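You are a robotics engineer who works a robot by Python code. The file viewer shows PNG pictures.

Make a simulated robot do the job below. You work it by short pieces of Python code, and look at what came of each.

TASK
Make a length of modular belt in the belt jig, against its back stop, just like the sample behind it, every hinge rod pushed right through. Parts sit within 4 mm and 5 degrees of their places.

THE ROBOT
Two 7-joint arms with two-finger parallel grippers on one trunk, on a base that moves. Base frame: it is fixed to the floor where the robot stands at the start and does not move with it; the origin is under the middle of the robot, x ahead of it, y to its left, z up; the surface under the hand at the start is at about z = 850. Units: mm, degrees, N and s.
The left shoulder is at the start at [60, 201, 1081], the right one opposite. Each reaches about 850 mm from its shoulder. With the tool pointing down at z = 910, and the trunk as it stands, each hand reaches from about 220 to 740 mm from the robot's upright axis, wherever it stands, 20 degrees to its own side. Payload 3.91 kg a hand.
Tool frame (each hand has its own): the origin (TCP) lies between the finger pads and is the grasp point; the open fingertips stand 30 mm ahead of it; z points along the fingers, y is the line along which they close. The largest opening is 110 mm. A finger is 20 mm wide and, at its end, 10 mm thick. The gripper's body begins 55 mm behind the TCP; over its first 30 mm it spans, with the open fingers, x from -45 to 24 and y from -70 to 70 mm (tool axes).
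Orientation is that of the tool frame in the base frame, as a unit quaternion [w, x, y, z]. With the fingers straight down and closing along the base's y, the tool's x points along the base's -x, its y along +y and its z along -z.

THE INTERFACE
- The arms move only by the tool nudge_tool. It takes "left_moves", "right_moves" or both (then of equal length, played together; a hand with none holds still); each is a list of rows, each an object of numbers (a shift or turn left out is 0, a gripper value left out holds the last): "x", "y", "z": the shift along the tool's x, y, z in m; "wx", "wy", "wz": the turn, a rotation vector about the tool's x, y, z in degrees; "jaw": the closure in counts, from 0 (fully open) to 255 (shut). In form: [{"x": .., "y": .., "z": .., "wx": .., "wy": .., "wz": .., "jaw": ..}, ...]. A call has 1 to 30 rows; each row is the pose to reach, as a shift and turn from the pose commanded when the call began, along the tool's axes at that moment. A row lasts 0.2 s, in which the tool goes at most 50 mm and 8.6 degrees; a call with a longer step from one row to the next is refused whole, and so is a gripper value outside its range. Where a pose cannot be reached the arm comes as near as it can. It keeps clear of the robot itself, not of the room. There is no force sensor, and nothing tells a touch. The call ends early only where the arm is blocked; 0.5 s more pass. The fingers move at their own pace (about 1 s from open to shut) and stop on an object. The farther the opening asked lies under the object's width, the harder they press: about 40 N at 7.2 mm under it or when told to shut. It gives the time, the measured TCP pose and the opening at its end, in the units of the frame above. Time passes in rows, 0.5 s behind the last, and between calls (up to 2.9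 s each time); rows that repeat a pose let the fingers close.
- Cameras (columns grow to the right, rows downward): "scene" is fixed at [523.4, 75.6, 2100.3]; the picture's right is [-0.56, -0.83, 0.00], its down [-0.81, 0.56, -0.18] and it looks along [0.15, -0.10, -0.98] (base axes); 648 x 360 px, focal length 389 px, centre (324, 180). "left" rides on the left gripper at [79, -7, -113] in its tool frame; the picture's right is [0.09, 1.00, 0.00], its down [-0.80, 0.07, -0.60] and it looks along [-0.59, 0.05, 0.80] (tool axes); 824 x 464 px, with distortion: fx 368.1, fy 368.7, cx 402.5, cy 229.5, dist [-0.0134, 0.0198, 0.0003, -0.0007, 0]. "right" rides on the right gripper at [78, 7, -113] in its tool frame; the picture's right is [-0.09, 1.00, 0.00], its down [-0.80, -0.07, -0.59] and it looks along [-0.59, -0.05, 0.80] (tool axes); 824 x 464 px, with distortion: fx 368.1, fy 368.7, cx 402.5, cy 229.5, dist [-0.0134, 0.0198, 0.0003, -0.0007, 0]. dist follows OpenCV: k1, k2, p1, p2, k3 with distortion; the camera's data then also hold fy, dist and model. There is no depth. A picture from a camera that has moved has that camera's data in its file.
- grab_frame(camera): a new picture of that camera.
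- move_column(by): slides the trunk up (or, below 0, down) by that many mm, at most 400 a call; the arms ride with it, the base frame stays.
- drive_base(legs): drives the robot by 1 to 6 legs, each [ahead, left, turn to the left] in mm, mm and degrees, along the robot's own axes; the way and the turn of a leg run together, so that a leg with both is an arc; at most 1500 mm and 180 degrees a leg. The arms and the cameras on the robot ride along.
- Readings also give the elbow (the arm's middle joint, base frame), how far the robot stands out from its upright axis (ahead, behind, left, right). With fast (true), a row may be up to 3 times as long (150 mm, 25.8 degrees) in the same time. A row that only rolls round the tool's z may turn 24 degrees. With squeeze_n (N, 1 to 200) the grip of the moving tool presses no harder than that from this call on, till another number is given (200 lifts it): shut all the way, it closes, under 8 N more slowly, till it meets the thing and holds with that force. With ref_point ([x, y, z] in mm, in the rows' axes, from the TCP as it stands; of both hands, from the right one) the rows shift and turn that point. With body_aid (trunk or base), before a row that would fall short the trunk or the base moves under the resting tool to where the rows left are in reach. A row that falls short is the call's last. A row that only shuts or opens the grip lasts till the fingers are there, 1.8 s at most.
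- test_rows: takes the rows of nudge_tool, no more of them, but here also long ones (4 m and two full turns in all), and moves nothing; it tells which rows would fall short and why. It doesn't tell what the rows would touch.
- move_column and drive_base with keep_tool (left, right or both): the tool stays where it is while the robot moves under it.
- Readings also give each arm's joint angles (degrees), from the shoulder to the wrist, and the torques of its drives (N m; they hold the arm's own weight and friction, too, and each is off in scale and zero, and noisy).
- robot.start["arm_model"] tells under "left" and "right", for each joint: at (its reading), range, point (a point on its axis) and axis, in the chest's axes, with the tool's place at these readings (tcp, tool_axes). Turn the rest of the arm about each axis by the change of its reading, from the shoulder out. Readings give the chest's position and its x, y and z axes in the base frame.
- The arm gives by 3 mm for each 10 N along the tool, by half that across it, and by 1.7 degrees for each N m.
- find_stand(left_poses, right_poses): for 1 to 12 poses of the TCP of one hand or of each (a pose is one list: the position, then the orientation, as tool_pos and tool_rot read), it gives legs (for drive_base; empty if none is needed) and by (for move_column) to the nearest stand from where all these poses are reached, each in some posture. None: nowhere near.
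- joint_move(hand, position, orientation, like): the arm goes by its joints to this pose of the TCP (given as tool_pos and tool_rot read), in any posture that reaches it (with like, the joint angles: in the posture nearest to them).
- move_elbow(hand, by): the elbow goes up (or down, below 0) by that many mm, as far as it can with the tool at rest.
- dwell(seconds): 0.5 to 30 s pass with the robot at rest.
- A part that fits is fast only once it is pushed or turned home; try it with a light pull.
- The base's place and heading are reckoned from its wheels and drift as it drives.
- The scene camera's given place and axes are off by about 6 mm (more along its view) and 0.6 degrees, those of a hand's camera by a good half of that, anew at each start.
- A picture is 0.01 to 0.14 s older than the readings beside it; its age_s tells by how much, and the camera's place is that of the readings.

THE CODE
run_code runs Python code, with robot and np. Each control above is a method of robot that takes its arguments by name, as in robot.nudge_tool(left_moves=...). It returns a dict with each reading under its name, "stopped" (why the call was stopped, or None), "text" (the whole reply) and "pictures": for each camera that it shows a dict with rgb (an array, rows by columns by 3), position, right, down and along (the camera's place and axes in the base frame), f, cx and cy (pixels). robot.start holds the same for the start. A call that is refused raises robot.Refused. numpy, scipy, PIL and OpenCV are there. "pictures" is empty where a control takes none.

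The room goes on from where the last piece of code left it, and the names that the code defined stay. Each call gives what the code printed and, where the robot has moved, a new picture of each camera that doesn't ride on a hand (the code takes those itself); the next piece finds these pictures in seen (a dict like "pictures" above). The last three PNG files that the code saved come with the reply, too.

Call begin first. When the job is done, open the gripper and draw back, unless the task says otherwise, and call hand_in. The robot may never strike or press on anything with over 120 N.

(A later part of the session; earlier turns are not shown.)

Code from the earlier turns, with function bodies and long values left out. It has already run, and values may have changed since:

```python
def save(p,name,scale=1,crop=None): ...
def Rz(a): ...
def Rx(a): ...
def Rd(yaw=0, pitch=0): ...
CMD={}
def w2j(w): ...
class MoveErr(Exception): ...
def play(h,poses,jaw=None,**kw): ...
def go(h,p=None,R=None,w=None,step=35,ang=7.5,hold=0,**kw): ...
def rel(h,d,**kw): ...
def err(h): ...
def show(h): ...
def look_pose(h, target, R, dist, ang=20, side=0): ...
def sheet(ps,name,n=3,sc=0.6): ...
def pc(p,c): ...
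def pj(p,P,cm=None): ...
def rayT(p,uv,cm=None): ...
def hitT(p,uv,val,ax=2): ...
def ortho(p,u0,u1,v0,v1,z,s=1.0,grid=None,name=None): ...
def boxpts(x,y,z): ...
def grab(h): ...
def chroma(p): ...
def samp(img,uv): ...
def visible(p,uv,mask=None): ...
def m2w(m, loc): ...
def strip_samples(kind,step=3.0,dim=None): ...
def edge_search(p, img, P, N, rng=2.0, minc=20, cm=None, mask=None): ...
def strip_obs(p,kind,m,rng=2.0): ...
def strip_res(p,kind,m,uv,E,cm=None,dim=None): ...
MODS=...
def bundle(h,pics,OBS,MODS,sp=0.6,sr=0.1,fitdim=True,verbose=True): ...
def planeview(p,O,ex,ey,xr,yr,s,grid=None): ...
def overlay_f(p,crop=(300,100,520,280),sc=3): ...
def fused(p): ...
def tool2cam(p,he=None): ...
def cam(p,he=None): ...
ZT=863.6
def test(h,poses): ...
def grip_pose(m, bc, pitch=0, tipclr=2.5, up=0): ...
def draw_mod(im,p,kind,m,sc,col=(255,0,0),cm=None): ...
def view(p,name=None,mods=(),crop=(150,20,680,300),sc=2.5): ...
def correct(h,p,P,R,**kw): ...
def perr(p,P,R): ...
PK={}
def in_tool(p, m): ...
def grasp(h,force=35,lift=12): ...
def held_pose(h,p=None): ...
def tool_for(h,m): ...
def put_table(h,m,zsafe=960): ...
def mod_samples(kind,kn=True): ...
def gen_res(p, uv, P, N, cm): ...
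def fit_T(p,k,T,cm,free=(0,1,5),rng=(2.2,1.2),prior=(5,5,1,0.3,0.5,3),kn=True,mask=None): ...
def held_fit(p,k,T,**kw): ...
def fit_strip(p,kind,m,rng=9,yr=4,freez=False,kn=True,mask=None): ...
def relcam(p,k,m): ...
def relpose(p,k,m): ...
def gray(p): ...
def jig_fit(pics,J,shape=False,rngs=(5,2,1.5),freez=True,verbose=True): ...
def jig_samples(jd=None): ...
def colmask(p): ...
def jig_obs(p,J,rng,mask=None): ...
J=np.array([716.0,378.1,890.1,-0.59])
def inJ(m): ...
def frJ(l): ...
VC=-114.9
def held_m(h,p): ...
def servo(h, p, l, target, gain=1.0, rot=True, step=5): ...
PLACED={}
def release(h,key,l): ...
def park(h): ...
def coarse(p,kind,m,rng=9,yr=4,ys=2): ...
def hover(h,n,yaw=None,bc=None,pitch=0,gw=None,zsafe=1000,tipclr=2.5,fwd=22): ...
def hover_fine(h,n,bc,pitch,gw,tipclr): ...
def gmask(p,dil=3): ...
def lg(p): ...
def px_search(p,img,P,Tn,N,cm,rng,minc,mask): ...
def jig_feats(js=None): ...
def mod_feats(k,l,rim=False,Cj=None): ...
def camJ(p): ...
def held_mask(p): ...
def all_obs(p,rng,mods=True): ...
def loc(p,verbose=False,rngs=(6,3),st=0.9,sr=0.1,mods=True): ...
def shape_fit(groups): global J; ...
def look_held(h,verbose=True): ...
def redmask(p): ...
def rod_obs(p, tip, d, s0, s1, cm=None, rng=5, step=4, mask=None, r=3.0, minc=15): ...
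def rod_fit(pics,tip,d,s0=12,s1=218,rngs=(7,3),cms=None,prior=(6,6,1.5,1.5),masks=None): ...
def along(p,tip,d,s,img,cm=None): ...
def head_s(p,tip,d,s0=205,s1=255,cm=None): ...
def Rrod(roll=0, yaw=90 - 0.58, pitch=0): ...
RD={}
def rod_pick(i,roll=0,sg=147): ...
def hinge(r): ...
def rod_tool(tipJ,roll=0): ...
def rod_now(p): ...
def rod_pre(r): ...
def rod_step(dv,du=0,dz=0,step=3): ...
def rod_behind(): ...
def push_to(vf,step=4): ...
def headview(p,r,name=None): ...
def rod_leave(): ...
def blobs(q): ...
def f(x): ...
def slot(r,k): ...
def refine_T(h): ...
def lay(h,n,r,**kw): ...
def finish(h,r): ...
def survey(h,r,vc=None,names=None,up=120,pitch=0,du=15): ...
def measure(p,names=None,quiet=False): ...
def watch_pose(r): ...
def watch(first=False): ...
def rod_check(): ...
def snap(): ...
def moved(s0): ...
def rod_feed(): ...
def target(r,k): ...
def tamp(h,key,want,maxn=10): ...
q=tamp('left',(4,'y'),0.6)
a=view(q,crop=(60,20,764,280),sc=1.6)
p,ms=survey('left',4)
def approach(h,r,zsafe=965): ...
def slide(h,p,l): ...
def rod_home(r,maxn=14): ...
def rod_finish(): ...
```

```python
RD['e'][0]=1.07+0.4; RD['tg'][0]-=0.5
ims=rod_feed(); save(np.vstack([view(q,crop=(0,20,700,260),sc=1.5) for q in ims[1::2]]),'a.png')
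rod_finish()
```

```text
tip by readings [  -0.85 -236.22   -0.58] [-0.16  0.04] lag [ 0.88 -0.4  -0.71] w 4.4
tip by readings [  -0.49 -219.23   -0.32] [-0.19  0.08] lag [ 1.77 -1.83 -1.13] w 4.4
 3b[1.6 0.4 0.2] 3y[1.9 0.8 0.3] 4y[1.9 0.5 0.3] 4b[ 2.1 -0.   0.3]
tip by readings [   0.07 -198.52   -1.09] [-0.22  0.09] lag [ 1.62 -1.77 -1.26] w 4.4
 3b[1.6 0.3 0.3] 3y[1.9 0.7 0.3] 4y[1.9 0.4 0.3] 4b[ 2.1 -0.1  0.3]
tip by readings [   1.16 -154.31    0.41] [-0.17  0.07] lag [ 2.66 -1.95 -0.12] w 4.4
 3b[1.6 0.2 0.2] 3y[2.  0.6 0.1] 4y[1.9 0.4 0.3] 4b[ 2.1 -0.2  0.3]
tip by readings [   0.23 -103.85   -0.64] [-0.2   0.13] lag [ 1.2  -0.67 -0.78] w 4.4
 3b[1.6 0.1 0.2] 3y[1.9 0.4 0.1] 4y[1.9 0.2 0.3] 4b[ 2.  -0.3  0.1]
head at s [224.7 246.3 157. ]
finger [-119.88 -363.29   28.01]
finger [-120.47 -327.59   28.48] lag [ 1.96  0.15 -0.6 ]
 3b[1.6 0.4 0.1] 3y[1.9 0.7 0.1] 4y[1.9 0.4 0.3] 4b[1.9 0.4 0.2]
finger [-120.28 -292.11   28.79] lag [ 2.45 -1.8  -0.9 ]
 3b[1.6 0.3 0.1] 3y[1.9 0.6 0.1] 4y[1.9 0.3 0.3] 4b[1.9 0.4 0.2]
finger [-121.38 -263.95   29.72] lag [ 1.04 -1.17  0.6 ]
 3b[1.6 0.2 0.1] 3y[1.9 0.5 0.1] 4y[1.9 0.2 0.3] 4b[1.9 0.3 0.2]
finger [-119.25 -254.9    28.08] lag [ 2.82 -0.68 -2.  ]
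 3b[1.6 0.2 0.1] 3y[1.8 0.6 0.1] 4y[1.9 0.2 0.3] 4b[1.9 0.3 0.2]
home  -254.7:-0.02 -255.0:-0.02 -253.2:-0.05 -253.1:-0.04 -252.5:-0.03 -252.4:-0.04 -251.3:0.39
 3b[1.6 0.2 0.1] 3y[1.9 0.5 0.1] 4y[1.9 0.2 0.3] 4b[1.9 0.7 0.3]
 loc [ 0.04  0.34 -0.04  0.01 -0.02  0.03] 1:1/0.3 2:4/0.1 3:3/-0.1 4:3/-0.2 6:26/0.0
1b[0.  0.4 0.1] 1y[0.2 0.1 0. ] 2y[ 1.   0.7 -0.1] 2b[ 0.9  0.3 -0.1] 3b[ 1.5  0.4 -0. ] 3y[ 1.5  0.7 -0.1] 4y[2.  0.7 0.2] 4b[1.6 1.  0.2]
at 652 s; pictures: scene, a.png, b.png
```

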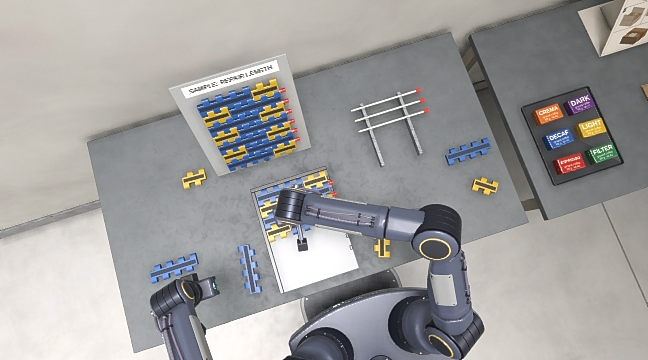

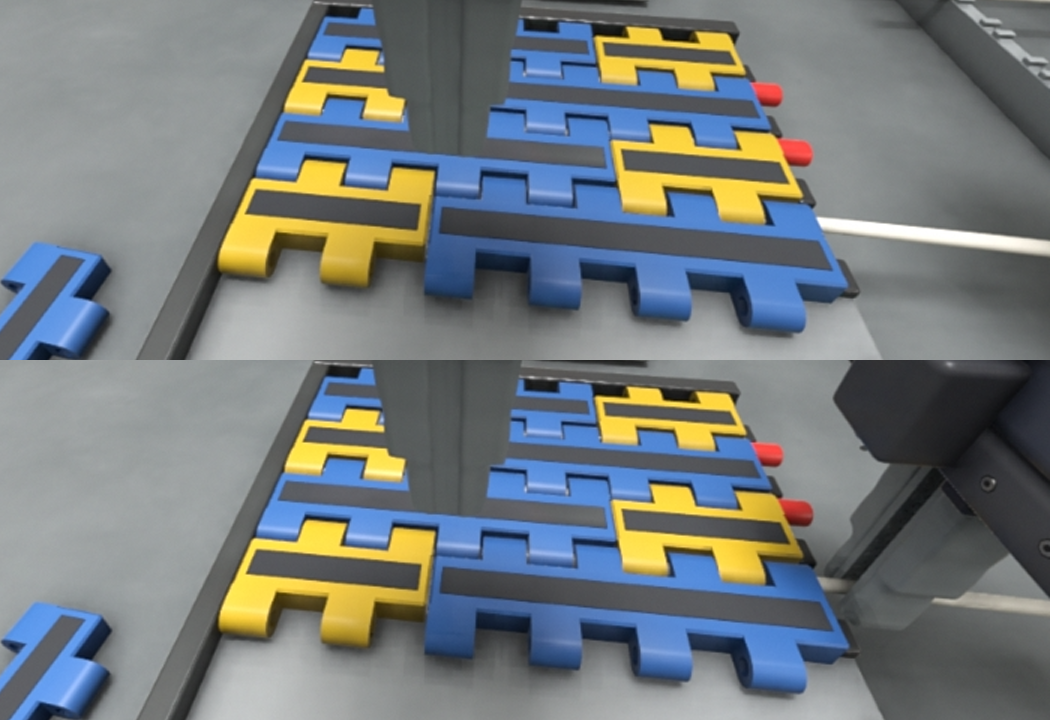

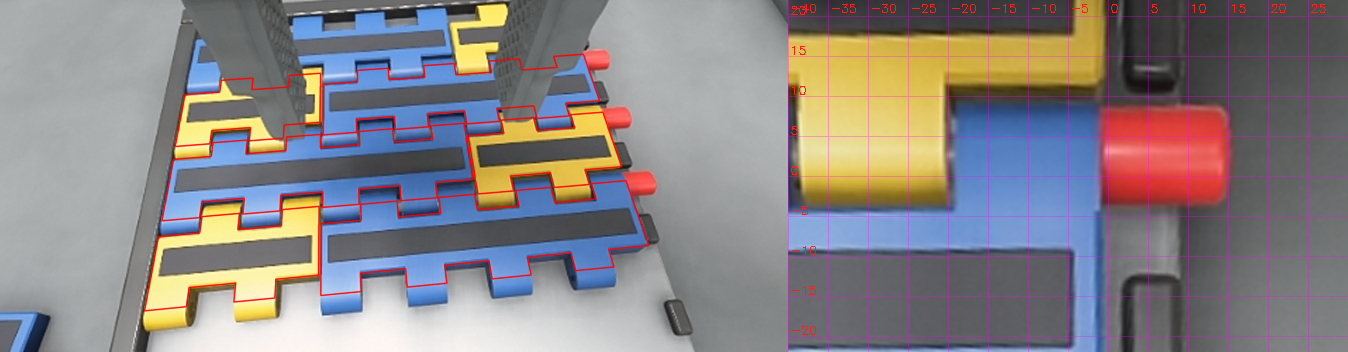

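```python
park('right')
lay('left','b4',5,yaw=-96)
```

```text
b4 hover [497.18 467.6  863.6  -96.09] [0, 6, 20] 0.07 err [ 0.93 -0.43  0.95] [ 0.15  0.1  -0.31]
down: module [497.29 468.53 863.6  -95.98] err [-0.18  0.92  0.05] [ 0.07  0.07 -0.23]
closed w 54.8 module [497.76 467.82 863.6  -96.15] in tool [-23.11  -9.46  19.15]
lifted w 54.8 slip [-0.01  0.02  0.    0.    0.   -0.  ] 0.07 [0, 6, 17]
T [-23.11  -9.44  19.15] free [array([-23.31,  -9.56,  19.4 ]), array([-23.27,  -9.53,  19.37])] 0.08 [0, 6, 17]
target off nominal [0.76 0.53 0.   0.  ]
held off target [-18.36  -2.05  15.92   0.03] tilt [-0.  -0.2] loc [-1.7 -0.7  0.5]
held off target [-19.52  -2.58   1.41   0.02] tilt [ 0.  -0.1] loc [-0.6 -0.3  0.1]
held off target [-18.74  -0.27   0.83  -0.06] tilt [ 0.  -0.1] loc [-0.2 -0.6 -0.3]
held off target [-14.01  -0.12   1.51   0.01] tilt [-0.  -0.1] loc [-0.3 -0.7 -0.9]
held off target [-9.99  0.35  1.09  0.03] tilt [-0. -0.] loc [0.4 0.4 0.3]
held off target [-3.32 -0.33  0.9   0.03] tilt [-0.  -0.1] loc [-0.4 -0.3  0.7]
held off target [ 0.67 -0.65  0.59  0.02] tilt [-0.  -0.1] loc [-0.3 -0.6 -0.9]
 loc [-0.26 -0.26  0.01 -0.01  0.01 -0.  ] 1:3/0.1 2:4/0.1 3:3/0.1 4:5/-0.6 6:23/0.0
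1b[0.  0.4 0.1] 1y[0.2 0.1 0. ] 2y[ 1.   0.7 -0.1] 2b[ 0.9  0.3 -0.1] 3b[1.  0.4 0.1] 3y[1.1 0.7 0.1] 4y[1.4 0.5 0.2] 4b[1.2 0.6 0.3] 5b[ 1.2 -0.7  0.1]
at 682 s; pictures: scene, a.png
```

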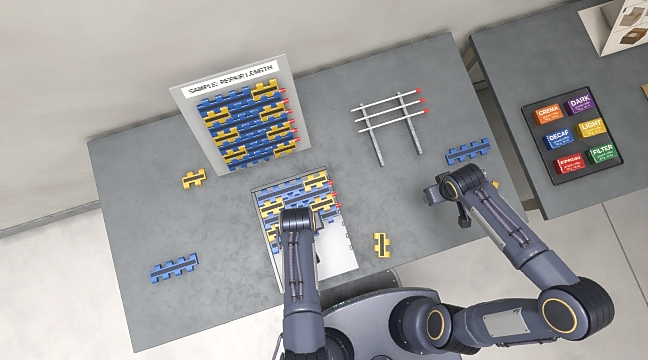

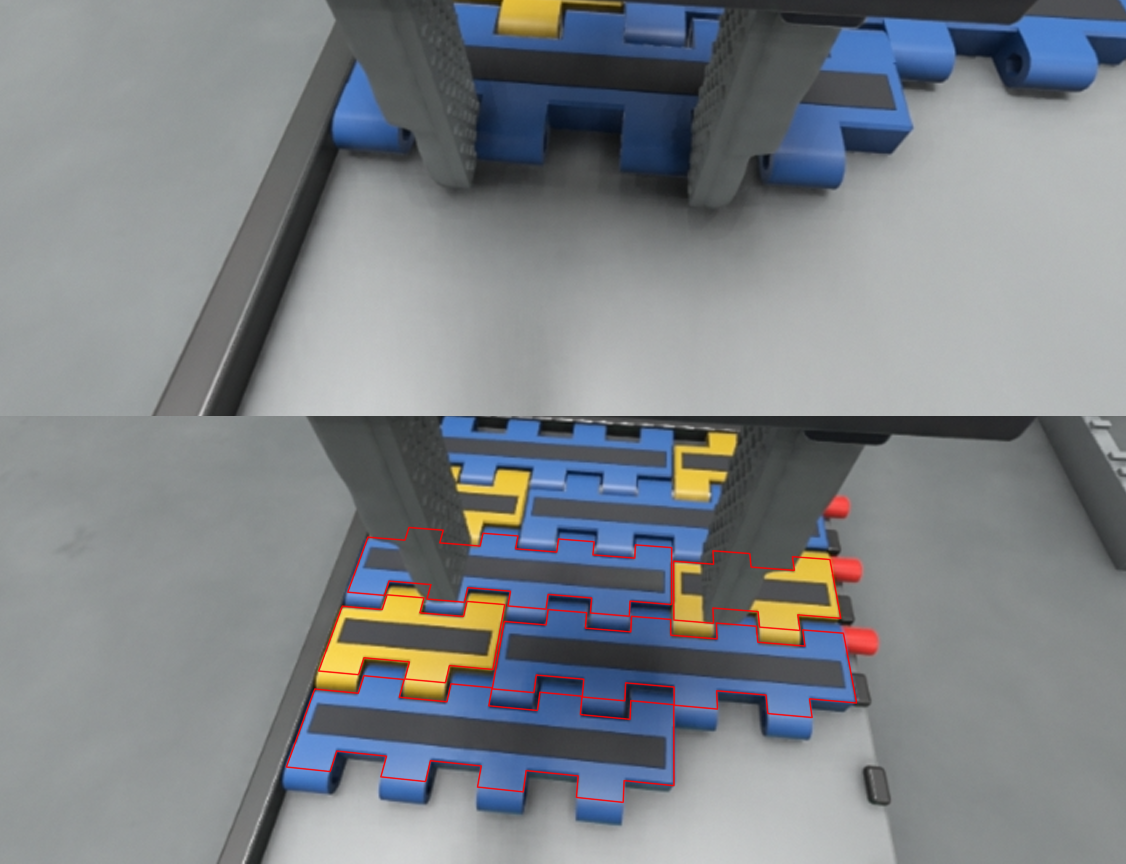

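```python
def target(r,k):
    tg=slot(r,k).copy()
    ks=['b']+(['y'] if k=='b' else []); offs=[PLACED[(r-1,q)]-slot(r-1,q) for q in ks]
    vs=[o[1] for o in offs]; mv=np.mean(vs)
    tg[1]+=np.clip(0,max(vs)-0.35,min(vs)+0.35) if max(vs)-min(vs)<0.7 else mv
    tg[0]+=0.6*np.mean([o[0] for o in offs])-0.3
    o=(r,'y' if k=='b' else 'b'); ent=tg.copy()
    if o in PLACED:
        dv=PLACED[o][1]-slot(*o)[1]; ent[1]=min(tg[1],slot(r,k)[1]+dv-0.4)
    print('target off nominal',(tg-slot(r,k)).round(2),'entry',round(ent[1]-slot(r,k)[1],2)); TGF[0]=tg; return ent
TGF=[None]
def slide(h,p,l):
    K=PK[h]; tg=K['tg']
    stops=[s for s in(-17.5,-13.8,-9.5,-3.5) if s>l[0]-tg[0]+3]
    for s in stops+[0]:
        want=np.r_[tg[0]+s,l[1]+0.6*(tg[1]-l[1]),l[2]+0.5*(tg[2]+0.6-l[2]),0]
        p,l=servo(h,p,l,want,rot=False,step=3)
        if s<0: assert l[0]>want[0]-2.3 and l[2]<tg[2]+2.4,'blocked at %g'%s
        if s==-17.5:
            tg=K['tg']=TGF[0]
            for it in range(3):
                if abs(l[1]-tg[1])<0.45: break
                p,l=servo(h,p,l,l+[0.3,0.75*(tg[1]-l[1]),0,0],rot=False)
    for it in range(2):
        du=0.6*(tg[0]-l[0]) if tg[0]-3<l[0]<tg[0]-0.8 else 0; dv=0.8*(tg[1]-l[1]) if abs(tg[1]-l[1])>0.6 else 0
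        if du or dv: p,l=servo(h,p,l,l+[du,dv,0,0],rot=False,step=3)
    return p,l
park('left')
lay('right','y1',5)
```

```text
y1 hover [433.45  51.22 863.6   70.9 ] [3, 0, 10] 0.06 err [-0.37 -1.33  0.76] [-0.08  0.29  0.04]
y1 hover [432.54  50.86 863.6   70.82] [3, 0, 10] 0.08 err [ 0.29  0.33 -0.09] [-0.07  0.32 -0.02]
down: module [433.51  51.21 863.6   70.84] err [ 0.22  0.82 -0.28] [-0.06  0.32  0.06]
closed w 16.7 module [433.97  52.41 863.6   70.69] in tool [-24.62   9.61  19.48]
lifted w 16.7 slip [ 0.   -0.01  0.    0.    0.    0.01] 0.08 [6, 0, 3]
T [-24.62   9.6   19.48] free [array([-23.78,   9.31,  18.4 ]), array([-23.75,   9.29,  18.36])] 0.05 [6, 0, 2]
target off nominal [0.42 0.27 0.   0.  ] entry -1.08
held off target [-25.9    2.41  16.35  -0.27] tilt [ 0.1 -0.4] loc [0.2 0.1 0. ]
held off target [-28.37   1.74   1.66  -0.35] tilt [ 0.2 -0.3] loc [0.2 0.1 0.4]
held off target [-27.99   0.82   1.69  -0.29] tilt [ 0.1 -0.2] loc [0.1 0.2 0.1]
held off target [-27.83   0.79   1.59  -0.25] tilt [ 0.1 -0.2] loc [0.2 0.1 0.1]
held off target [-27.58   0.28   1.56  -0.26] tilt [ 0.1 -0.1] loc [-0.   0.9 -0.2]
held off target [-17.62   0.06   1.62  -0.17] tilt [ 0.  -0.2] loc [-0.2 -0.1  0.5]
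held off target [-17.08  -1.11   1.71  -0.13] tilt [ 0.  -0.3] loc [0.3 0.  0.5]
held off target [-16.64  -0.83   1.7   -0.13] tilt [ 0.  -0.3] loc [0.3 0.  0.5]
held off target [-16.52  -0.53   1.62  -0.15] tilt [ 0.1 -0.3] loc [-0.  -0.1 -0. ]
held off target [-13.38  -0.04   0.44   0.07] tilt [0.2 0.1] loc [ 0.4 -0.1 -1. ]
held off target [-8.96  0.18  0.13  0.04] tilt [0.2 0.2] loc [ 1.  -1.  -0.2]
held off target [-4.22  0.33  0.31  0.06] tilt [0.3 0.1] loc [ 0.1 -0.3 -1.3]
held off target [-0.4  -0.42  0.05  0.13] tilt [0.2 0.3] loc [ 0.5 -0.8 -2.2]
 loc [-0.09  0.24  0.37  0.01 -0.    0.03] 1:1/0.1 2:4/-0.1 3:3/-0.0 4:3/-0.4 6:32/0.0
1b[0.  0.4 0.1] 1y[0.2 0.1 0. ] 2y[ 1.   0.7 -0.1] 2b[ 0.9  0.3 -0.1] 3b[1.  0.6 0. ] 3y[ 1.2  0.8 -0.1] 4y[1.5 0.7 0.2] 4b[1.4 0.8 0.3] 5b[1.6 1.1 0.3] 5y[ 1.8  0.4 -0.2]
at 714 s; pictures: scene, a.png
```

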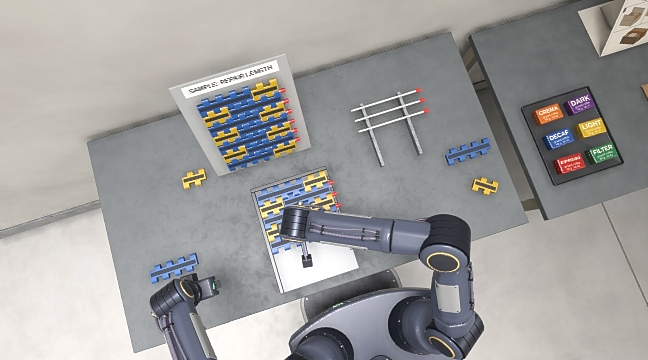

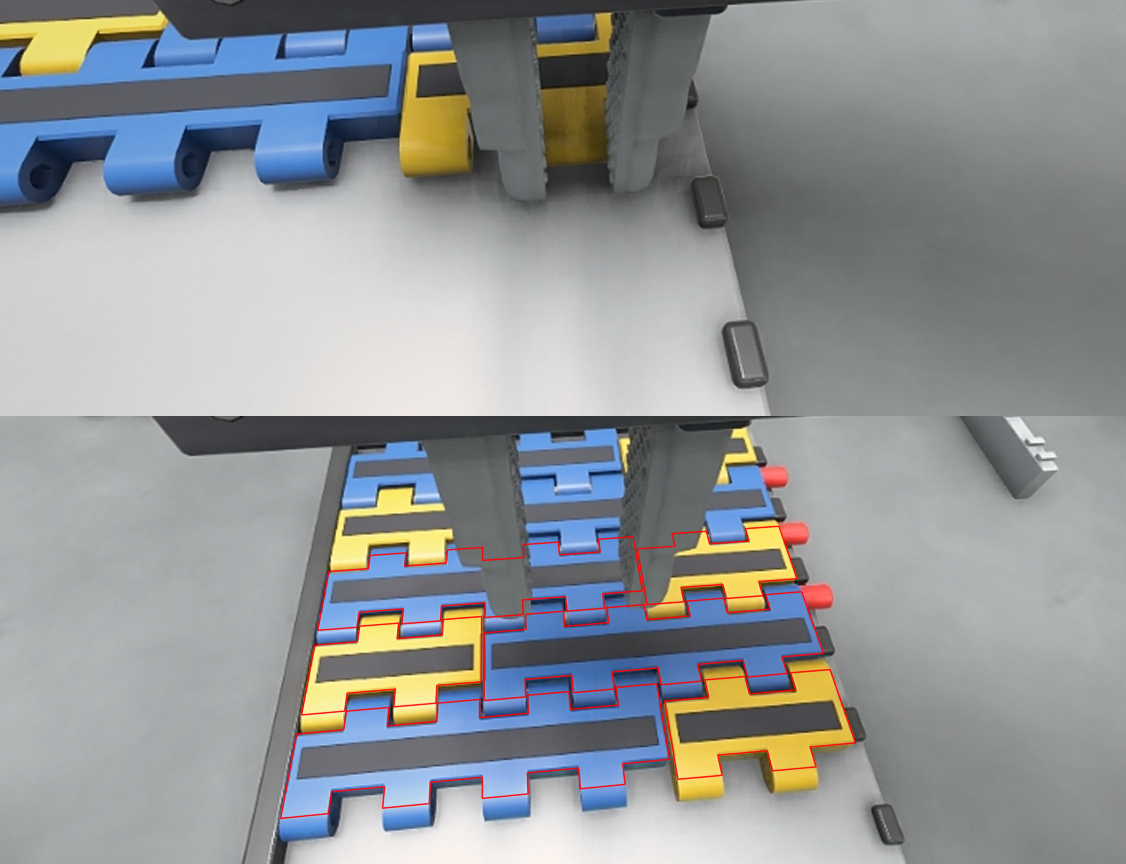

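```python
def refine_T(h):
    K=PK[h]; T0=K['T']; gs=[held_fit(q,K['k'],T0,free=(0,1,2,5),prior=(5,5,2,.3,.5,3)) for q in K['pics'][1:]]; g=gs[-1]
    print('T',T0[0].round(2),'free',[x['T'][0].round(2) for x in gs if x],round(g['rms'],2),g['ends'])
    a=0.8 if K['k']=='b' else (0.2 if h=='right' else 0.5)
    if abs(abs(g['T'][0][1])-abs(K['bc']))<0.6 and abs(g['x'][2])<2.5: K['T']=(a*g['T'][0]+(1-a)*T0[0],g['T'][1])
    else: print('kept T')
def rod_check():
    uT=m2w(J,RD['tg'])[0]
    go('left',(max(uT-35,470),300,1020),Rd(0,15),w=110); go('left',(uT-35,200,975),Rd(0,22),hold=2); pB=grab('left'); loc(pB)
    go('left',(uT-10,230,1020),Rd(-45,0)); go('left',(uT,180,990),Rd(-90,0),hold=2); pA=grab('left'); loc(pA)
    t,d=rod_now(RD['pr']); f=rod_fit([pA,pB],t,d,10,125,cms=[camJ(pA),camJ(pB)])
    e=f['tip']-RD['tg']; print('tip by camera',e.round(2),'dir',np.degrees(f['d'][[0,2]]).round(2),f['n'],f['wd'],round(f['rms'],2))
    RD['e']=0.7*e+0.3*(t-RD['tg']); RD['e'][0]=e[0]+0.6; RD['dir']=0.6*f['d']+0.4*d
    go('left',(uT-10,230,1020),Rd(-45,0),w=0); go('left',*watch_pose(RD['r']),hold=2); w0=watch(True)
    save(np.vstack([view(q,crop=(60,20,764,260),sc=1.6) for q in(pA,pB,w0)]),'a.png')
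rod_pick(3,roll=8); rod_pre(4)
uT=m2w(J,RD['tg'])[0]
test('left',[((max(uT-35,470),300,1020),Rd(0,15)),((uT-35,200,975),Rd(0,22)),((uT-10,230,1020),Rd(-45,0)),((uT,180,990),Rd(-90,0)),watch_pose(4)]);
```

```text
rod 3 u 800.77 [29] [5.95] err [-1.18  0.53  0.73] [ 0.3  -0.07  0.23]
down [-0.31  0.94  0.82] [ 0.28 -0.11  0.22]
w 4.5 [ 1.15  0.88 -0.14] [ 0.28 -0.33  0.17]
in hand [-149.71    0.     21.5 ] [57.29  0.    0.3 ] [ 0.03  0.    0.04 -0.  ] [13] [6.01]
hinge [-157.97 -158.02 -157.86]
tip by readings [ 0.12  0.09 -0.05] [ 0.01 -0.01]
every row is in reach
at 730 s; pictures: scene
```

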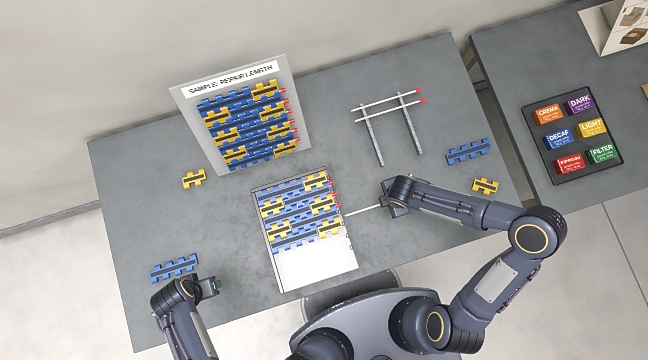

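```python
rod_check(); assert np.abs(RD['e'][[0,2]]).max()<2.6
RD['tg'][0]-=0.6
ims=rod_feed(); save(np.vstack([view(q,crop=(0,20,700,260),sc=1.5) for q in ims[1::2]]),'c.png')
rod_finish()
```

```text
tip by camera [0.37 0.09 1.38] dir [ 0.06 -0.25] [16, 29] [5.91, 4.97] 0.15
 4y[1.6 0.8 0.2] 4b[1.4 0.8 0.2] 5b[1.6 1.1 0.3] 5y[ 1.8  0.4 -0.2]
tip by readings [  -0.29 -236.06   -0.8 ] [-0.04 -0.08] lag [ 1.36 -1.41 -2.15] w 4.5
tip by readings [  -0.11 -218.46   -0.34] [-0.05 -0.13] lag [ 1.05 -1.73 -1.37] w 4.5
 4y[1.6 0.9 0.4] 4b[1.8 0.7 0.4] 5b[1.8 1.2 0.4] 5y[ 2.2  0.4 -0.2]
tip by readings [   0.45 -198.35   -0.25] [-0.02 -0.1 ] lag [ 1.74 -1.95 -0.7 ] w 4.5
 4y[1.6 0.9 0.4] 4b[1.8 0.6 0.4] 5b[1.7 1.2 0.4] 5y[ 2.1  0.4 -0.3]
tip by readings [  -0.32 -153.37    0.03] [ 0.08 -0.04] lag [ 1.2  -1.48 -0.86] w 4.5
 4y[1.7 0.7 0.4] 4b[1.6 0.6 0.2] 5b[1.7 1.  0.3] 5y[1.7 0.4 0. ]
tip by readings [   0.53 -102.63   -0.37] [ 0.01 -0.  ] lag [ 2.41 -0.88 -1.03] w 4.5
 4y[1.7 0.7 0.3] 4b[1.6 0.5 0.2] 5b[1.5 0.9 0.1] 5y[1.7 0.2 0. ]
head at s [225.2 246.6 169.6]
finger [-158.7  -362.46   28.58]
loc: too few
finger [-157.57 -329.26   29.33] lag [ 1.98 -0.32  0.69]
 4y[1.6 0.9 0.4] 4b[1.6 0.6 0.2] 5b[1.5 1.1 0.2] 5y[1.6 0.5 0. ]
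loc: too few
finger [-158.15 -292.19   28.72] lag [ 2.31 -0.51 -1.01]
 4y[1.6 0.8 0.4] 4b[1.6 0.6 0.2] 5b[1.5 1.1 0.2] 5y[1.7 0.4 0. ]
finger [-158.32 -262.43   28.85] lag [ 1.41 -1.31 -1.01]
 4y[1.6 0.7 0.4] 4b[1.6 0.5 0.2] 5b[1.5 1.  0.2] 5y[1.7 0.3 0. ]
finger [-158.96 -254.95   28.67] lag [ 1.06 -1.43 -0.81]
 4y[1.6 0.7 0.3] 4b[1.6 0.5 0.2] 5b[1.5 1.  0.2] 5y[1.7 0.2 0. ]
home  -255.0:-0.01 -253.5:-0.01 -253.3:-0.02 -253.3:-0.02 -252.3:0.01 -252.3:0.03 -252.3:0.03 -251.2:1.01
 4y[1.6 0.7 0.4] 4b[1.6 0.5 0.2] 5b[1.6 0.9 0.2] 5y[1.7 1.3 0.5]
 loc [ 0.61  0.21  0.11  0.01 -0.02  0.02] 1:1/-0.0 2:4/0.1 3:3/-0.2 4:3/-0.3 6:28/-0.0
1b[0.  0.4 0.1] 1y[0.2 0.1 0. ] 2y[ 1.   0.7 -0.1] 2b[ 0.9  0.3 -0.1] 3b[0.9 0.5 0. ] 3y[1.1 0.9 0. ] 4y[1.4 0.5 0.2] 4b[1.  0.8 0. ] 5b[1.3 1.1 0. ] 5y[1.1 1.5 0.3]
at 784 s; pictures: scene, a.png, c.png, b.png
```

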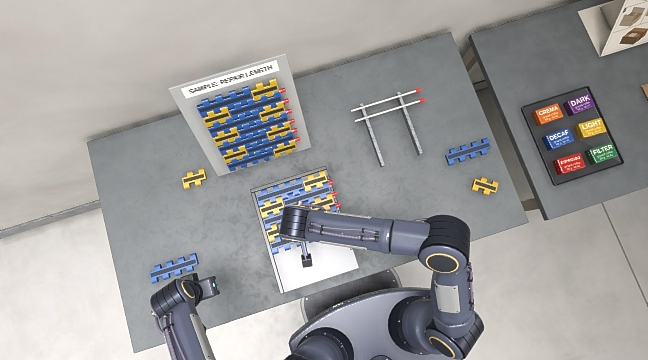

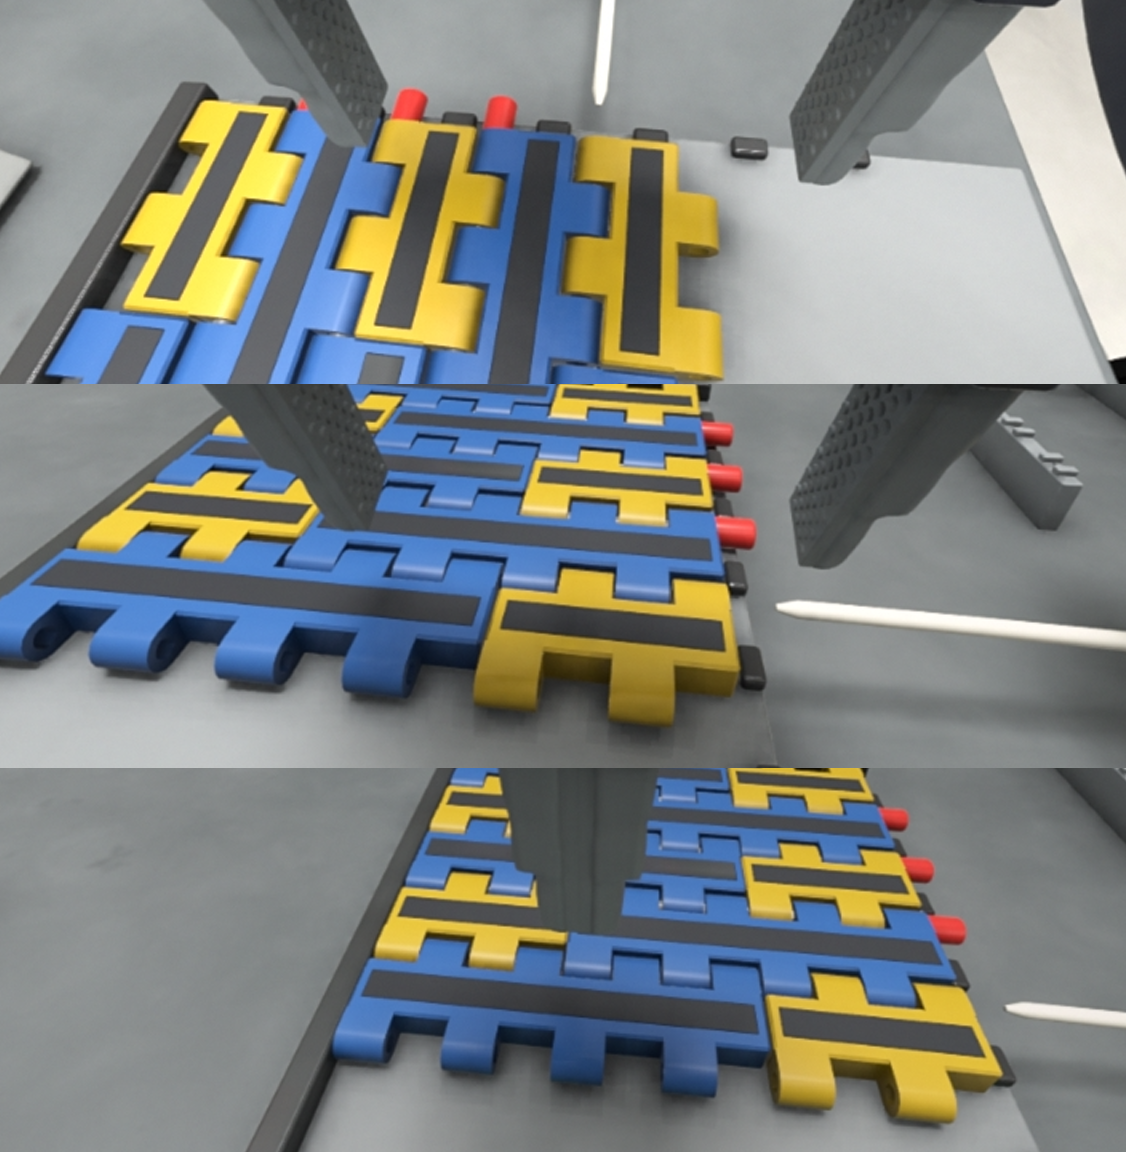

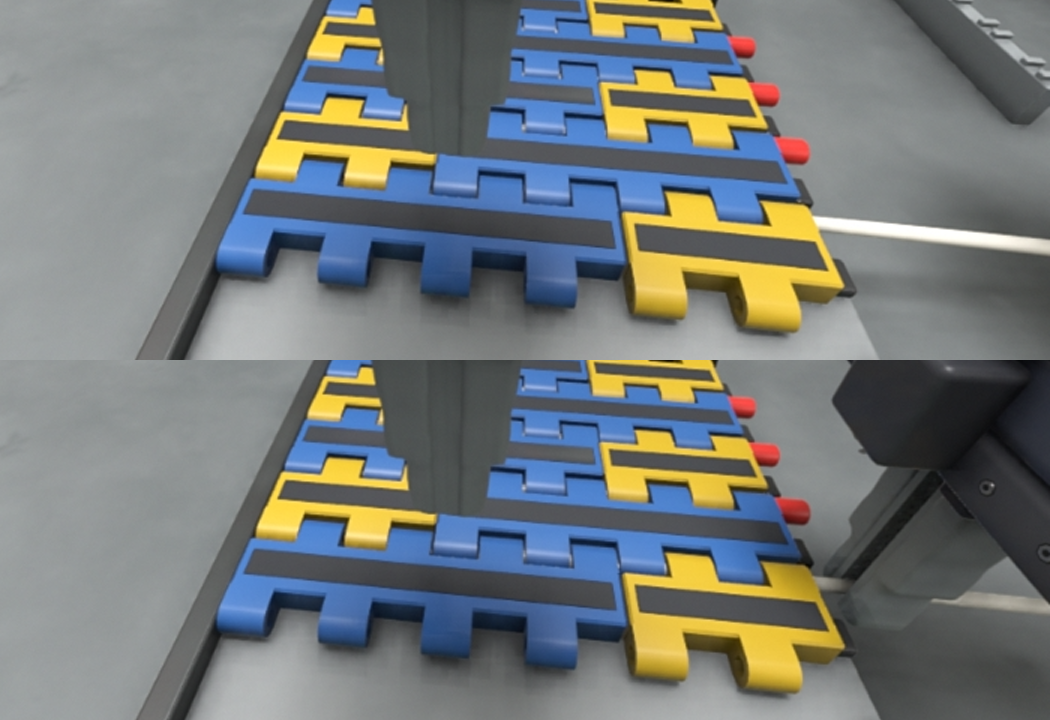

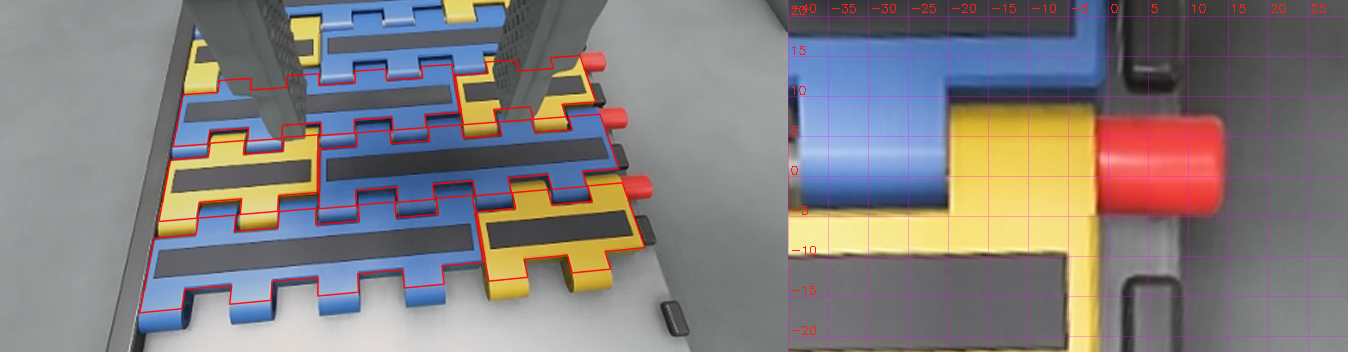

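```python
park('right')
go('left',(700,560,1030),Rd(0,15),w=100,hold=2); p=grab('left'); f=fit_strip(p,'y',MODS['y7'][1],12,6); print(f['m'].round(1),f['rms'],f['ends']); MODS['y7']=('y',f['m'])
ortho(p,740,940,420,660,863,3,20,'b.png')
lay('left','y7',6,pitch=12,fwd=12,tipclr=2.0,zsafe=990)
```

```text
[828.7 554.9 863.6  -2.9] 0.1922114768740194 [6, 6, 16]
y7 hover [828.57 556.33 863.6   -2.75] [0, 0, 8] 0.07 err [-0.46 -1.59  0.58] [0.14 0.2  0.12]
y7 hover [829.82 556.36 863.6   -2.88] [0, 0, 10] 0.06 err [ 0.14 -0.3  -0.05] [ 0.1   0.13 -0.06]
down: module [829.29 555.86 863.6   -2.76] err [-0.04 -0.07 -0.1 ] [0.19 0.18 0.11]
closed w 16.6 module [829.09 556.37 863.6   -2.53] in tool [-24.78   9.68  26.52]
lifted w 16.6 slip [ 0.01  0.01  0.    0.    0.   -0.03] 0.09 [2, 0, 2]
T [-24.79   9.68  26.52] free [array([-24.1 ,   9.33,  25.58]), array([-24.05,   9.3 ,  25.49])] 0.04 [2, 0, 2]
target off nominal [0.48 0.75 0.   0.  ] entry 0.75
held off target [-18.01  -2.35  16.44  -0.11] tilt [0.1 0. ] loc [-1.1  0.4 -0.2]
held off target [-19.12  -2.51   1.05  -0.02] tilt [0.1 0.1] loc [-0.7  0.1  0.5]
held off target [-18.46  -0.82   0.55  -0.08] tilt [0.1 0. ] loc [-0.6 -0.3  0.3]
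held off target [-18.16  -0.09   1.11  -0.04] tilt [0. 0.] loc [-0.3 -0.2 -0.3]
held off target [-15.08   0.03   0.88  -0.04] tilt [-0.  0.] loc [-0.3  0.2 -0.4]
held off target [-9.58 -0.17  0.62 -0.1 ] tilt [0. 0.] loc [-0.7 -0.5 -0.2]
held off target [-2.98  0.67  0.77  0.07] tilt [-0.  0.] loc [-0.8 -1.1  0.2]
held off target [0.44 0.06 0.71 0.02] tilt [0. 0.] loc [-0.8 -0.3 -0.1]
 loc [-0.39  0.1   0.45  0.01  0.01  0.  ] 1:2/0.0 2:4/0.0 3:3/0.0 4:5/-0.6 6:29/0.0
1b[0.  0.4 0.1] 1y[0.2 0.1 0. ] 2y[ 1.   0.7 -0.1] 2b[ 0.9  0.3 -0.1] 3b[0.9 0.5 0. ] 3y[1.1 0.9 0. ] 4y[1.5 0.6 0.4] 4b[1.1 0.7 0. ] 5b[1.3 1.1 0. ] 5y[1.1 1.4 0.3] 6y[ 1.3  0.2 -0.3]
at 815 s; pictures: scene, b.png, a.png
```

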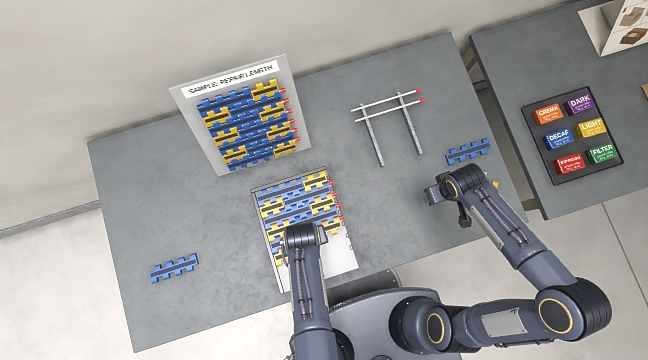

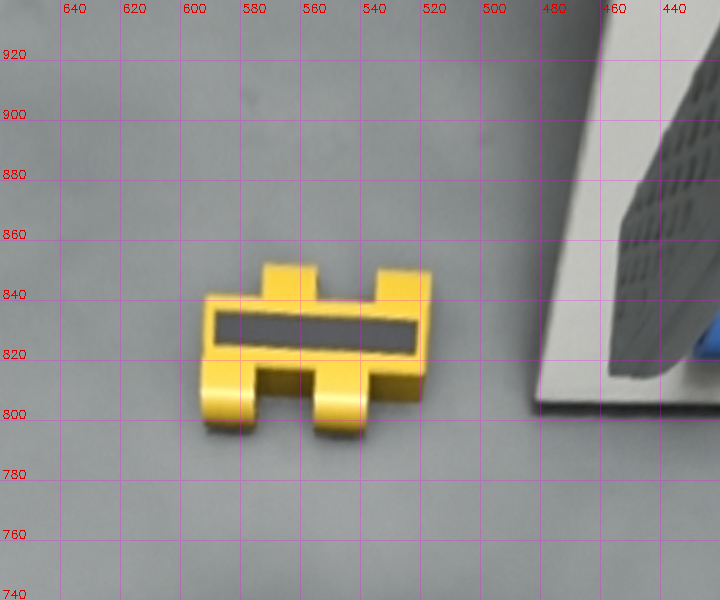

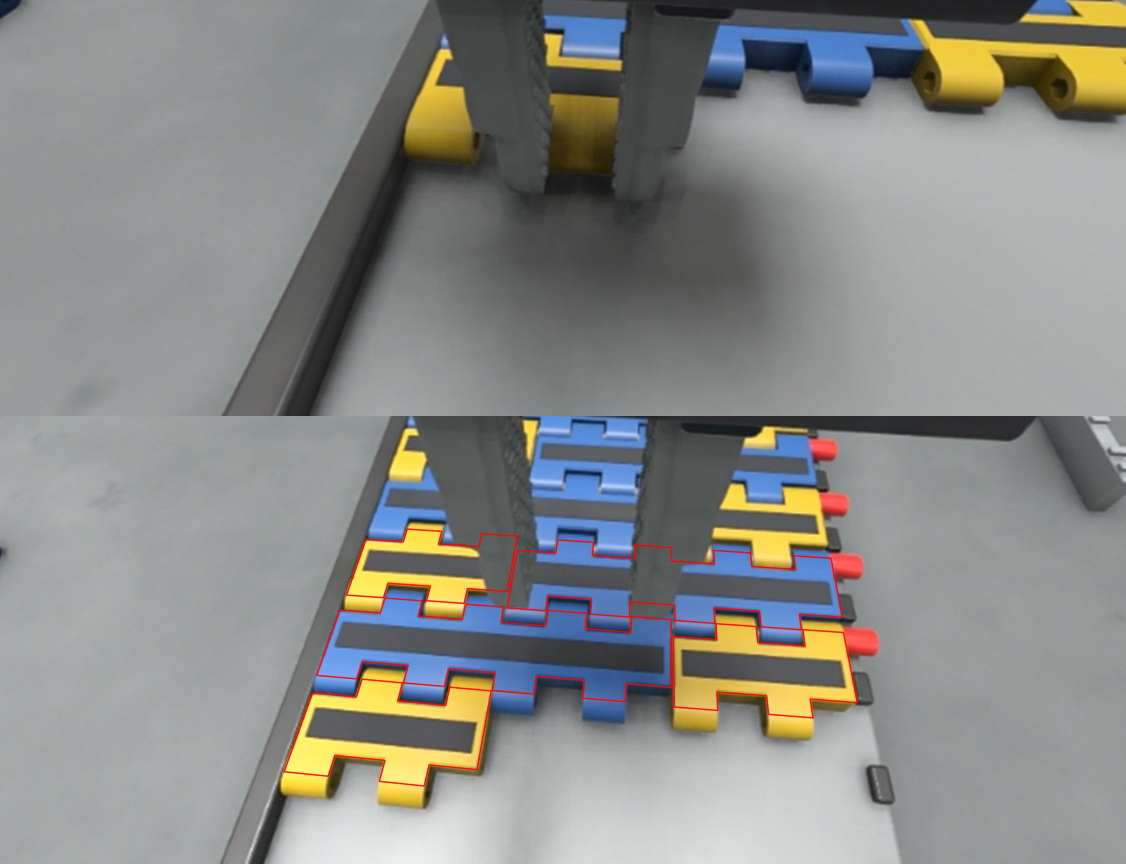

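```python
_slide=slide
def slide(h,p,l):
    K=PK[h]; o=(K['r'],'y' if K['k']=='b' else 'b'); keep=PLACED.pop(o) if (o in PLACED and TGF[0][1]-K['tg'][1]>0.3) else None
    try: return _slide(h,p,l)
    finally:
        if keep is not None: PLACED[o]=keep
park('left')
MODS['b6']=('b',np.array([630,-321,ZT,-0.5]))
lay('right','b6',6)
```

```text
b6 hover [ 629.59 -320.8   863.6    -0.82] [0, 4, 18] 0.09 err [-0.47  1.11 -0.59] [0.07 0.12 0.09]
down: module [ 629.7  -321.13  863.6    -0.83] err [ 0.04  0.23 -0.3 ] [0.03 0.13 0.06]
closed w 55.1 module [ 630.36 -321.58  863.6    -0.69] in tool [-23.79  -9.48  19.55]
lifted w 55.1 slip [-0.    0.01  0.    0.    0.   -0.01] 0.1 [0, 6, 17]
T [-23.79  -9.47  19.55] free [array([-23.53,  -9.31,  19.2 ]), array([-23.52,  -9.3 ,  19.2 ])] 0.08 [1, 6, 17]
target off nominal [0.4  1.07 0.   0.  ] entry -0.16
held off target [-26.24  -0.3   15.49  -0.1 ] tilt [ 0. -0.] loc [-0.3 -0.2 -0.3]
held off target [-28.16   1.45  17.86  -0.11] tilt [0. 0.] loc [-0.9 -0.7  0.3]
held off target [-27.8    1.17   1.1   -0.12] tilt [-0.1 -0.1] loc [-0.1 -0.7 -0.3]
held off target [-27.5    0.13   0.45  -0.1 ] tilt [ 0.1 -0. ] loc [-0.1  0.3  0.4]
held off target [-17.85   0.65   0.39  -0.09] tilt [-0.1 -0. ] loc [-0.7 -0.4 -0.5]
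held off target [-17.33  -0.74   0.63  -0.11] tilt [-0.1 -0. ] loc [-0.8 -0.4 -0.5]
held off target [-17.45   0.41   0.88  -0.09] tilt [-0.1 -0. ] loc [-0.3 -0.4  0.2]
held off target [-13.92   0.43   0.43  -0.09] tilt [-0.1 -0. ] loc [-0.8 -0.3 -0.5]
held off target [-8.74  0.1   0.24 -0.11] tilt [ 0. -0.] loc [ 0.1 -0.8  0.4]
held off target [-4.07  0.2   1.09 -0.08] tilt [-0.  -0.1] loc [-0.4 -0.4  0. ]
held off target [-0.17  0.18  0.44 -0.09] tilt [-0. -0.] loc [-0.1 -0.  -0. ]
 loc [-0.39 -0.39 -0.06 -0.02  0.    0.01] 1:1/0.2 2:4/0.1 3:3/0.0 4:3/-0.3 6:26/-0.0
1b[0.  0.4 0.1] 1y[0.2 0.1 0. ] 2y[ 1.   0.7 -0.1] 2b[ 0.9  0.3 -0.1] 3b[0.9 0.5 0. ] 3y[1.1 0.9 0. ] 4y[1.8 0.7 0.7] 4b[ 1.2  0.8 -0. ] 5b[1.5 1.2 0. ] 5y[1.2 1.5 0.3] 6y[1.8 1.3 0. ] 6b[0.6 1.4 0. ]
at 848 s; pictures: scene, a.png
```

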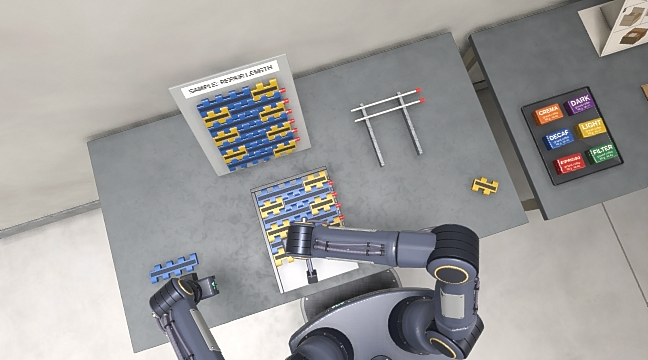

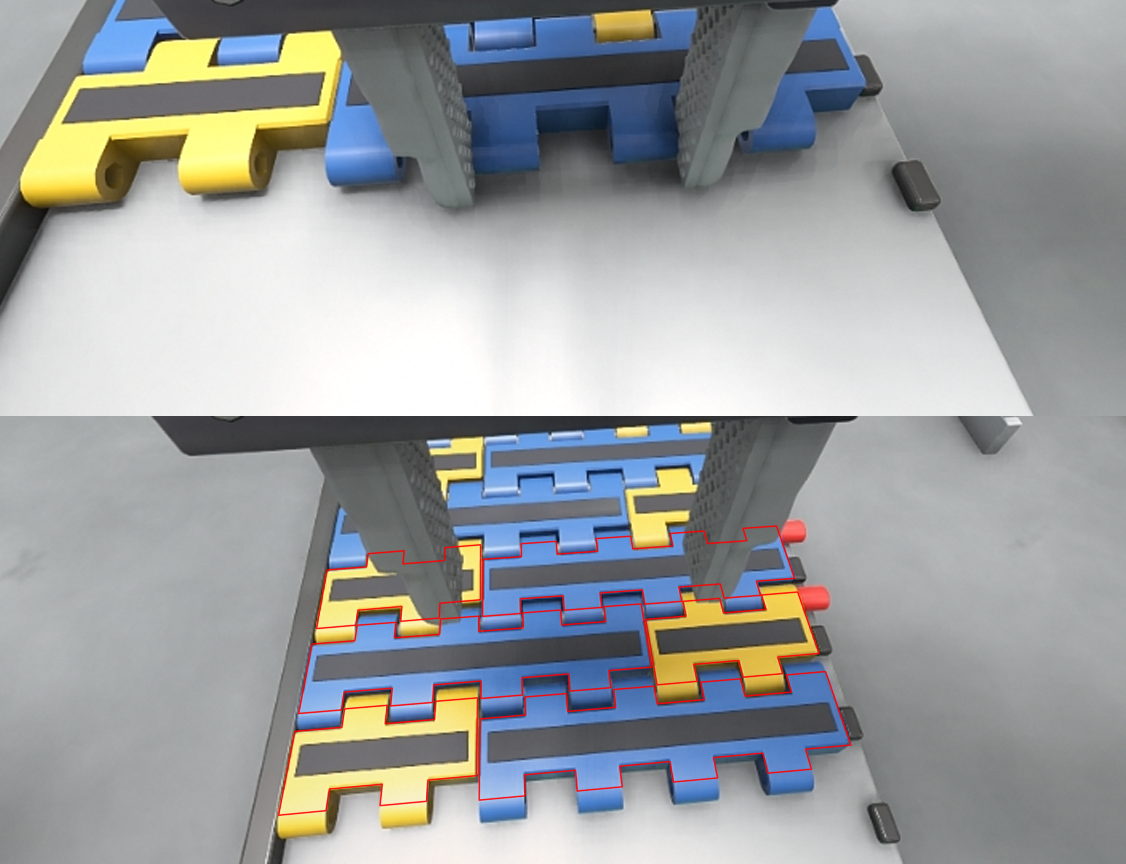

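```python
rod_pick(4,roll=17); rod_pre(5)
uT=m2w(J,RD['tg'])[0]
test('left',[((max(uT-35,470),300,1020),Rd(0,15)),((uT-35,200,975),Rd(0,22)),((uT-10,230,1020),Rd(-45,0)),((uT,180,990),Rd(-90,0)),watch_pose(5)]);
save(np.vstack([view(q,crop=(220,0,600,280),sc=1.3) for q in RD['pics']]),'a.png')
```

```text
rod 4 u 837.37 [29] [5.75] err [-1.95  1.35  0.84] [-0.07 -0.15  0.08]
rod 4 u 837.91 [27] [5.78] err [ 0.99  0.12 -0.89] [-0.04 -0.15  0.09]
down [-0.18  0.28 -0.04] [-0.06 -0.1   0.12]
w 4.2 [ 0.31  0.39 -0.44] [0.08 0.29 0.11]
in hand [-149.13    0.     22.24] [57.3   0.    0.11] [-0.03  0.01  0.08 -0.  ] [12] [5.82]
hinge [-196.51 -196.31 -196.96]
tip by readings [-0.7   1.05 -0.61] [ 0.02 -0.07]
every row is in reach
at 865 s; pictures: scene, a.png
```

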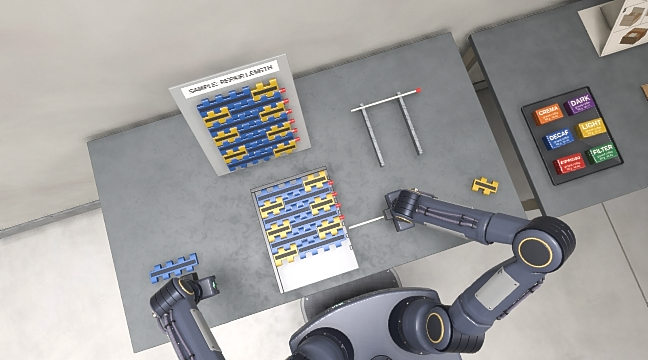

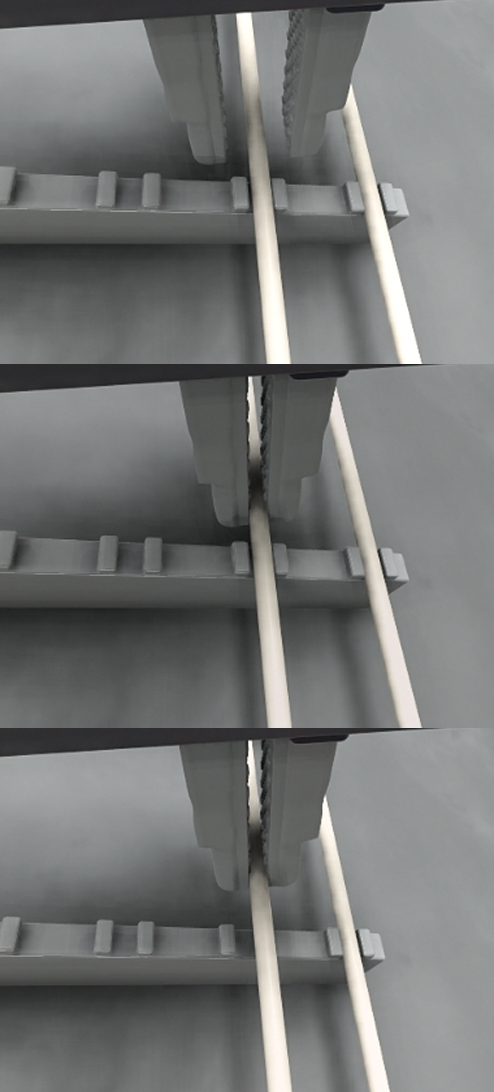

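```python
rod_check(); assert np.abs(RD['e'][[0,2]]).max()<2.6
RD['tg'][0]-=0.6
ims=rod_feed(); save(np.vstack([view(q,crop=(0,20,700,260),sc=1.5) for q in ims[1::2]]),'c.png')
rod_finish()
```

```text
tip by camera [-0.18  1.05  1.32] dir [ 0.07 -0.28] [17, 28] [5.84, 4.93] 0.07
 5b[1.5 1.1 0. ] 5y[1.2 1.5 0.3] 6y[1.8 1.2 0. ] 6b[0.6 1.4 0. ]
tip by readings [  -0.03 -235.95    0.46] [-0.02 -0.06] lag [ 2.63 -1.63 -0.03] w 4.2
tip by readings [  -0.9  -219.36   -0.05] [ 0.07 -0.06] lag [ 1.2  -1.74 -0.56] w 4.2
 5b[1.3 1.2 0.2] 5y[1.4 1.6 0.5] 6y[1.5 1.3 0.2] 6b[0.6 1.4 0.2]
tip by readings [  -0.19 -199.5    -0.57] [ 0.06 -0.02] lag [ 2.33 -2.04 -0.59] w 4.2
 5b[1.3 1.2 0.2] 5y[1.4 1.6 0.5] 6y[1.5 1.2 0.1] 6b[0.6 1.4 0.2]
tip by readings [  -0.07 -154.2    -0.32] [-0.08 -0.15] lag [ 1.55 -2.16 -1.17] w 4.2
 5b[1.2 1.1 0.2] 5y[ 0.7  1.5 -0.1] 6y[1.4 1.1 0.1] 6b[0.5 1.3 0.2]
tip by readings [  -0.83 -103.82    0.56] [-0.07 -0.14] lag [ 1.02 -0.93 -0.65] w 4.2
 5b[ 1.   0.9 -0.1] 5y[ 0.8  1.3 -0.1] 6y[1.5 1.  0.1] 6b[0.6 1.1 0.2]
head at s [226.9 247.7 164.9]
finger [-196.81 -362.2    27.99]
loc: too few
finger [-196.38 -331.2    28.53] lag [ 2.12 -2.08 -0.75]
 5b[ 1.   1.1 -0.1] 5y[ 0.8  1.5 -0.1] 6y[1.5 1.2 0.1] 6b[0.5 1.6 0.3]
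finger [-196.47 -290.25   28.6 ] lag [ 2.25 -0.66 -0.55]
 5b[ 1.1  1.  -0.1] 5y[ 0.7  1.5 -0.1] 6y[1.4 1.  0.1] 6b[0.6 1.5 0.3]
finger [-197.72 -263.8    29.32] lag [ 1.32 -1.35  0.45]
 5b[ 1.1  0.9 -0.1] 5y[ 0.7  1.4 -0.1] 6y[1.5 0.9 0.2] 6b[0.5 1.4 0.2]
finger [-196.47 -253.94   28.21] lag [ 2.64 -1.95 -1.35]
 5b[ 1.1  0.9 -0.1] 5y[ 0.7  1.4 -0.1] 6y[1.5 1.  0.1] 6b[0.5 1.4 0.2]
home  -253.8:0.01 -253.0:-0.02 -251.8:-0.01 -252.0:0.01 -251.5:0.02 -251.5:0.31
 5b[ 1.   1.2 -0.1] 5y[ 0.7  1.7 -0.1] 6y[1.4 1.3 0.2] 6b[0.7 1.7 0.4]
 loc [ 0.04  0.08 -0.07  0.   -0.01  0.02] 1:1/0.2 2:4/0.1 3:3/-0.0 4:3/-0.3 6:27/0.0
1b[0.  0.4 0.1] 1y[0.2 0.1 0. ] 2y[ 1.   0.7 -0.1] 2b[ 0.9  0.3 -0.1] 3b[0.9 0.5 0. ] 3y[1.1 0.9 0. ] 4y[2.1 0.7 0.9] 4b[ 1.2  0.8 -0. ] 5b[ 1.2  1.1 -0.3] 5y[ 0.6  1.4 -0.3] 6y[ 1.8  1.3 -0. ] 6b[0.6 1.6 0.1]
at 917 s; pictures: scene, a.png, c.png, b.png
```

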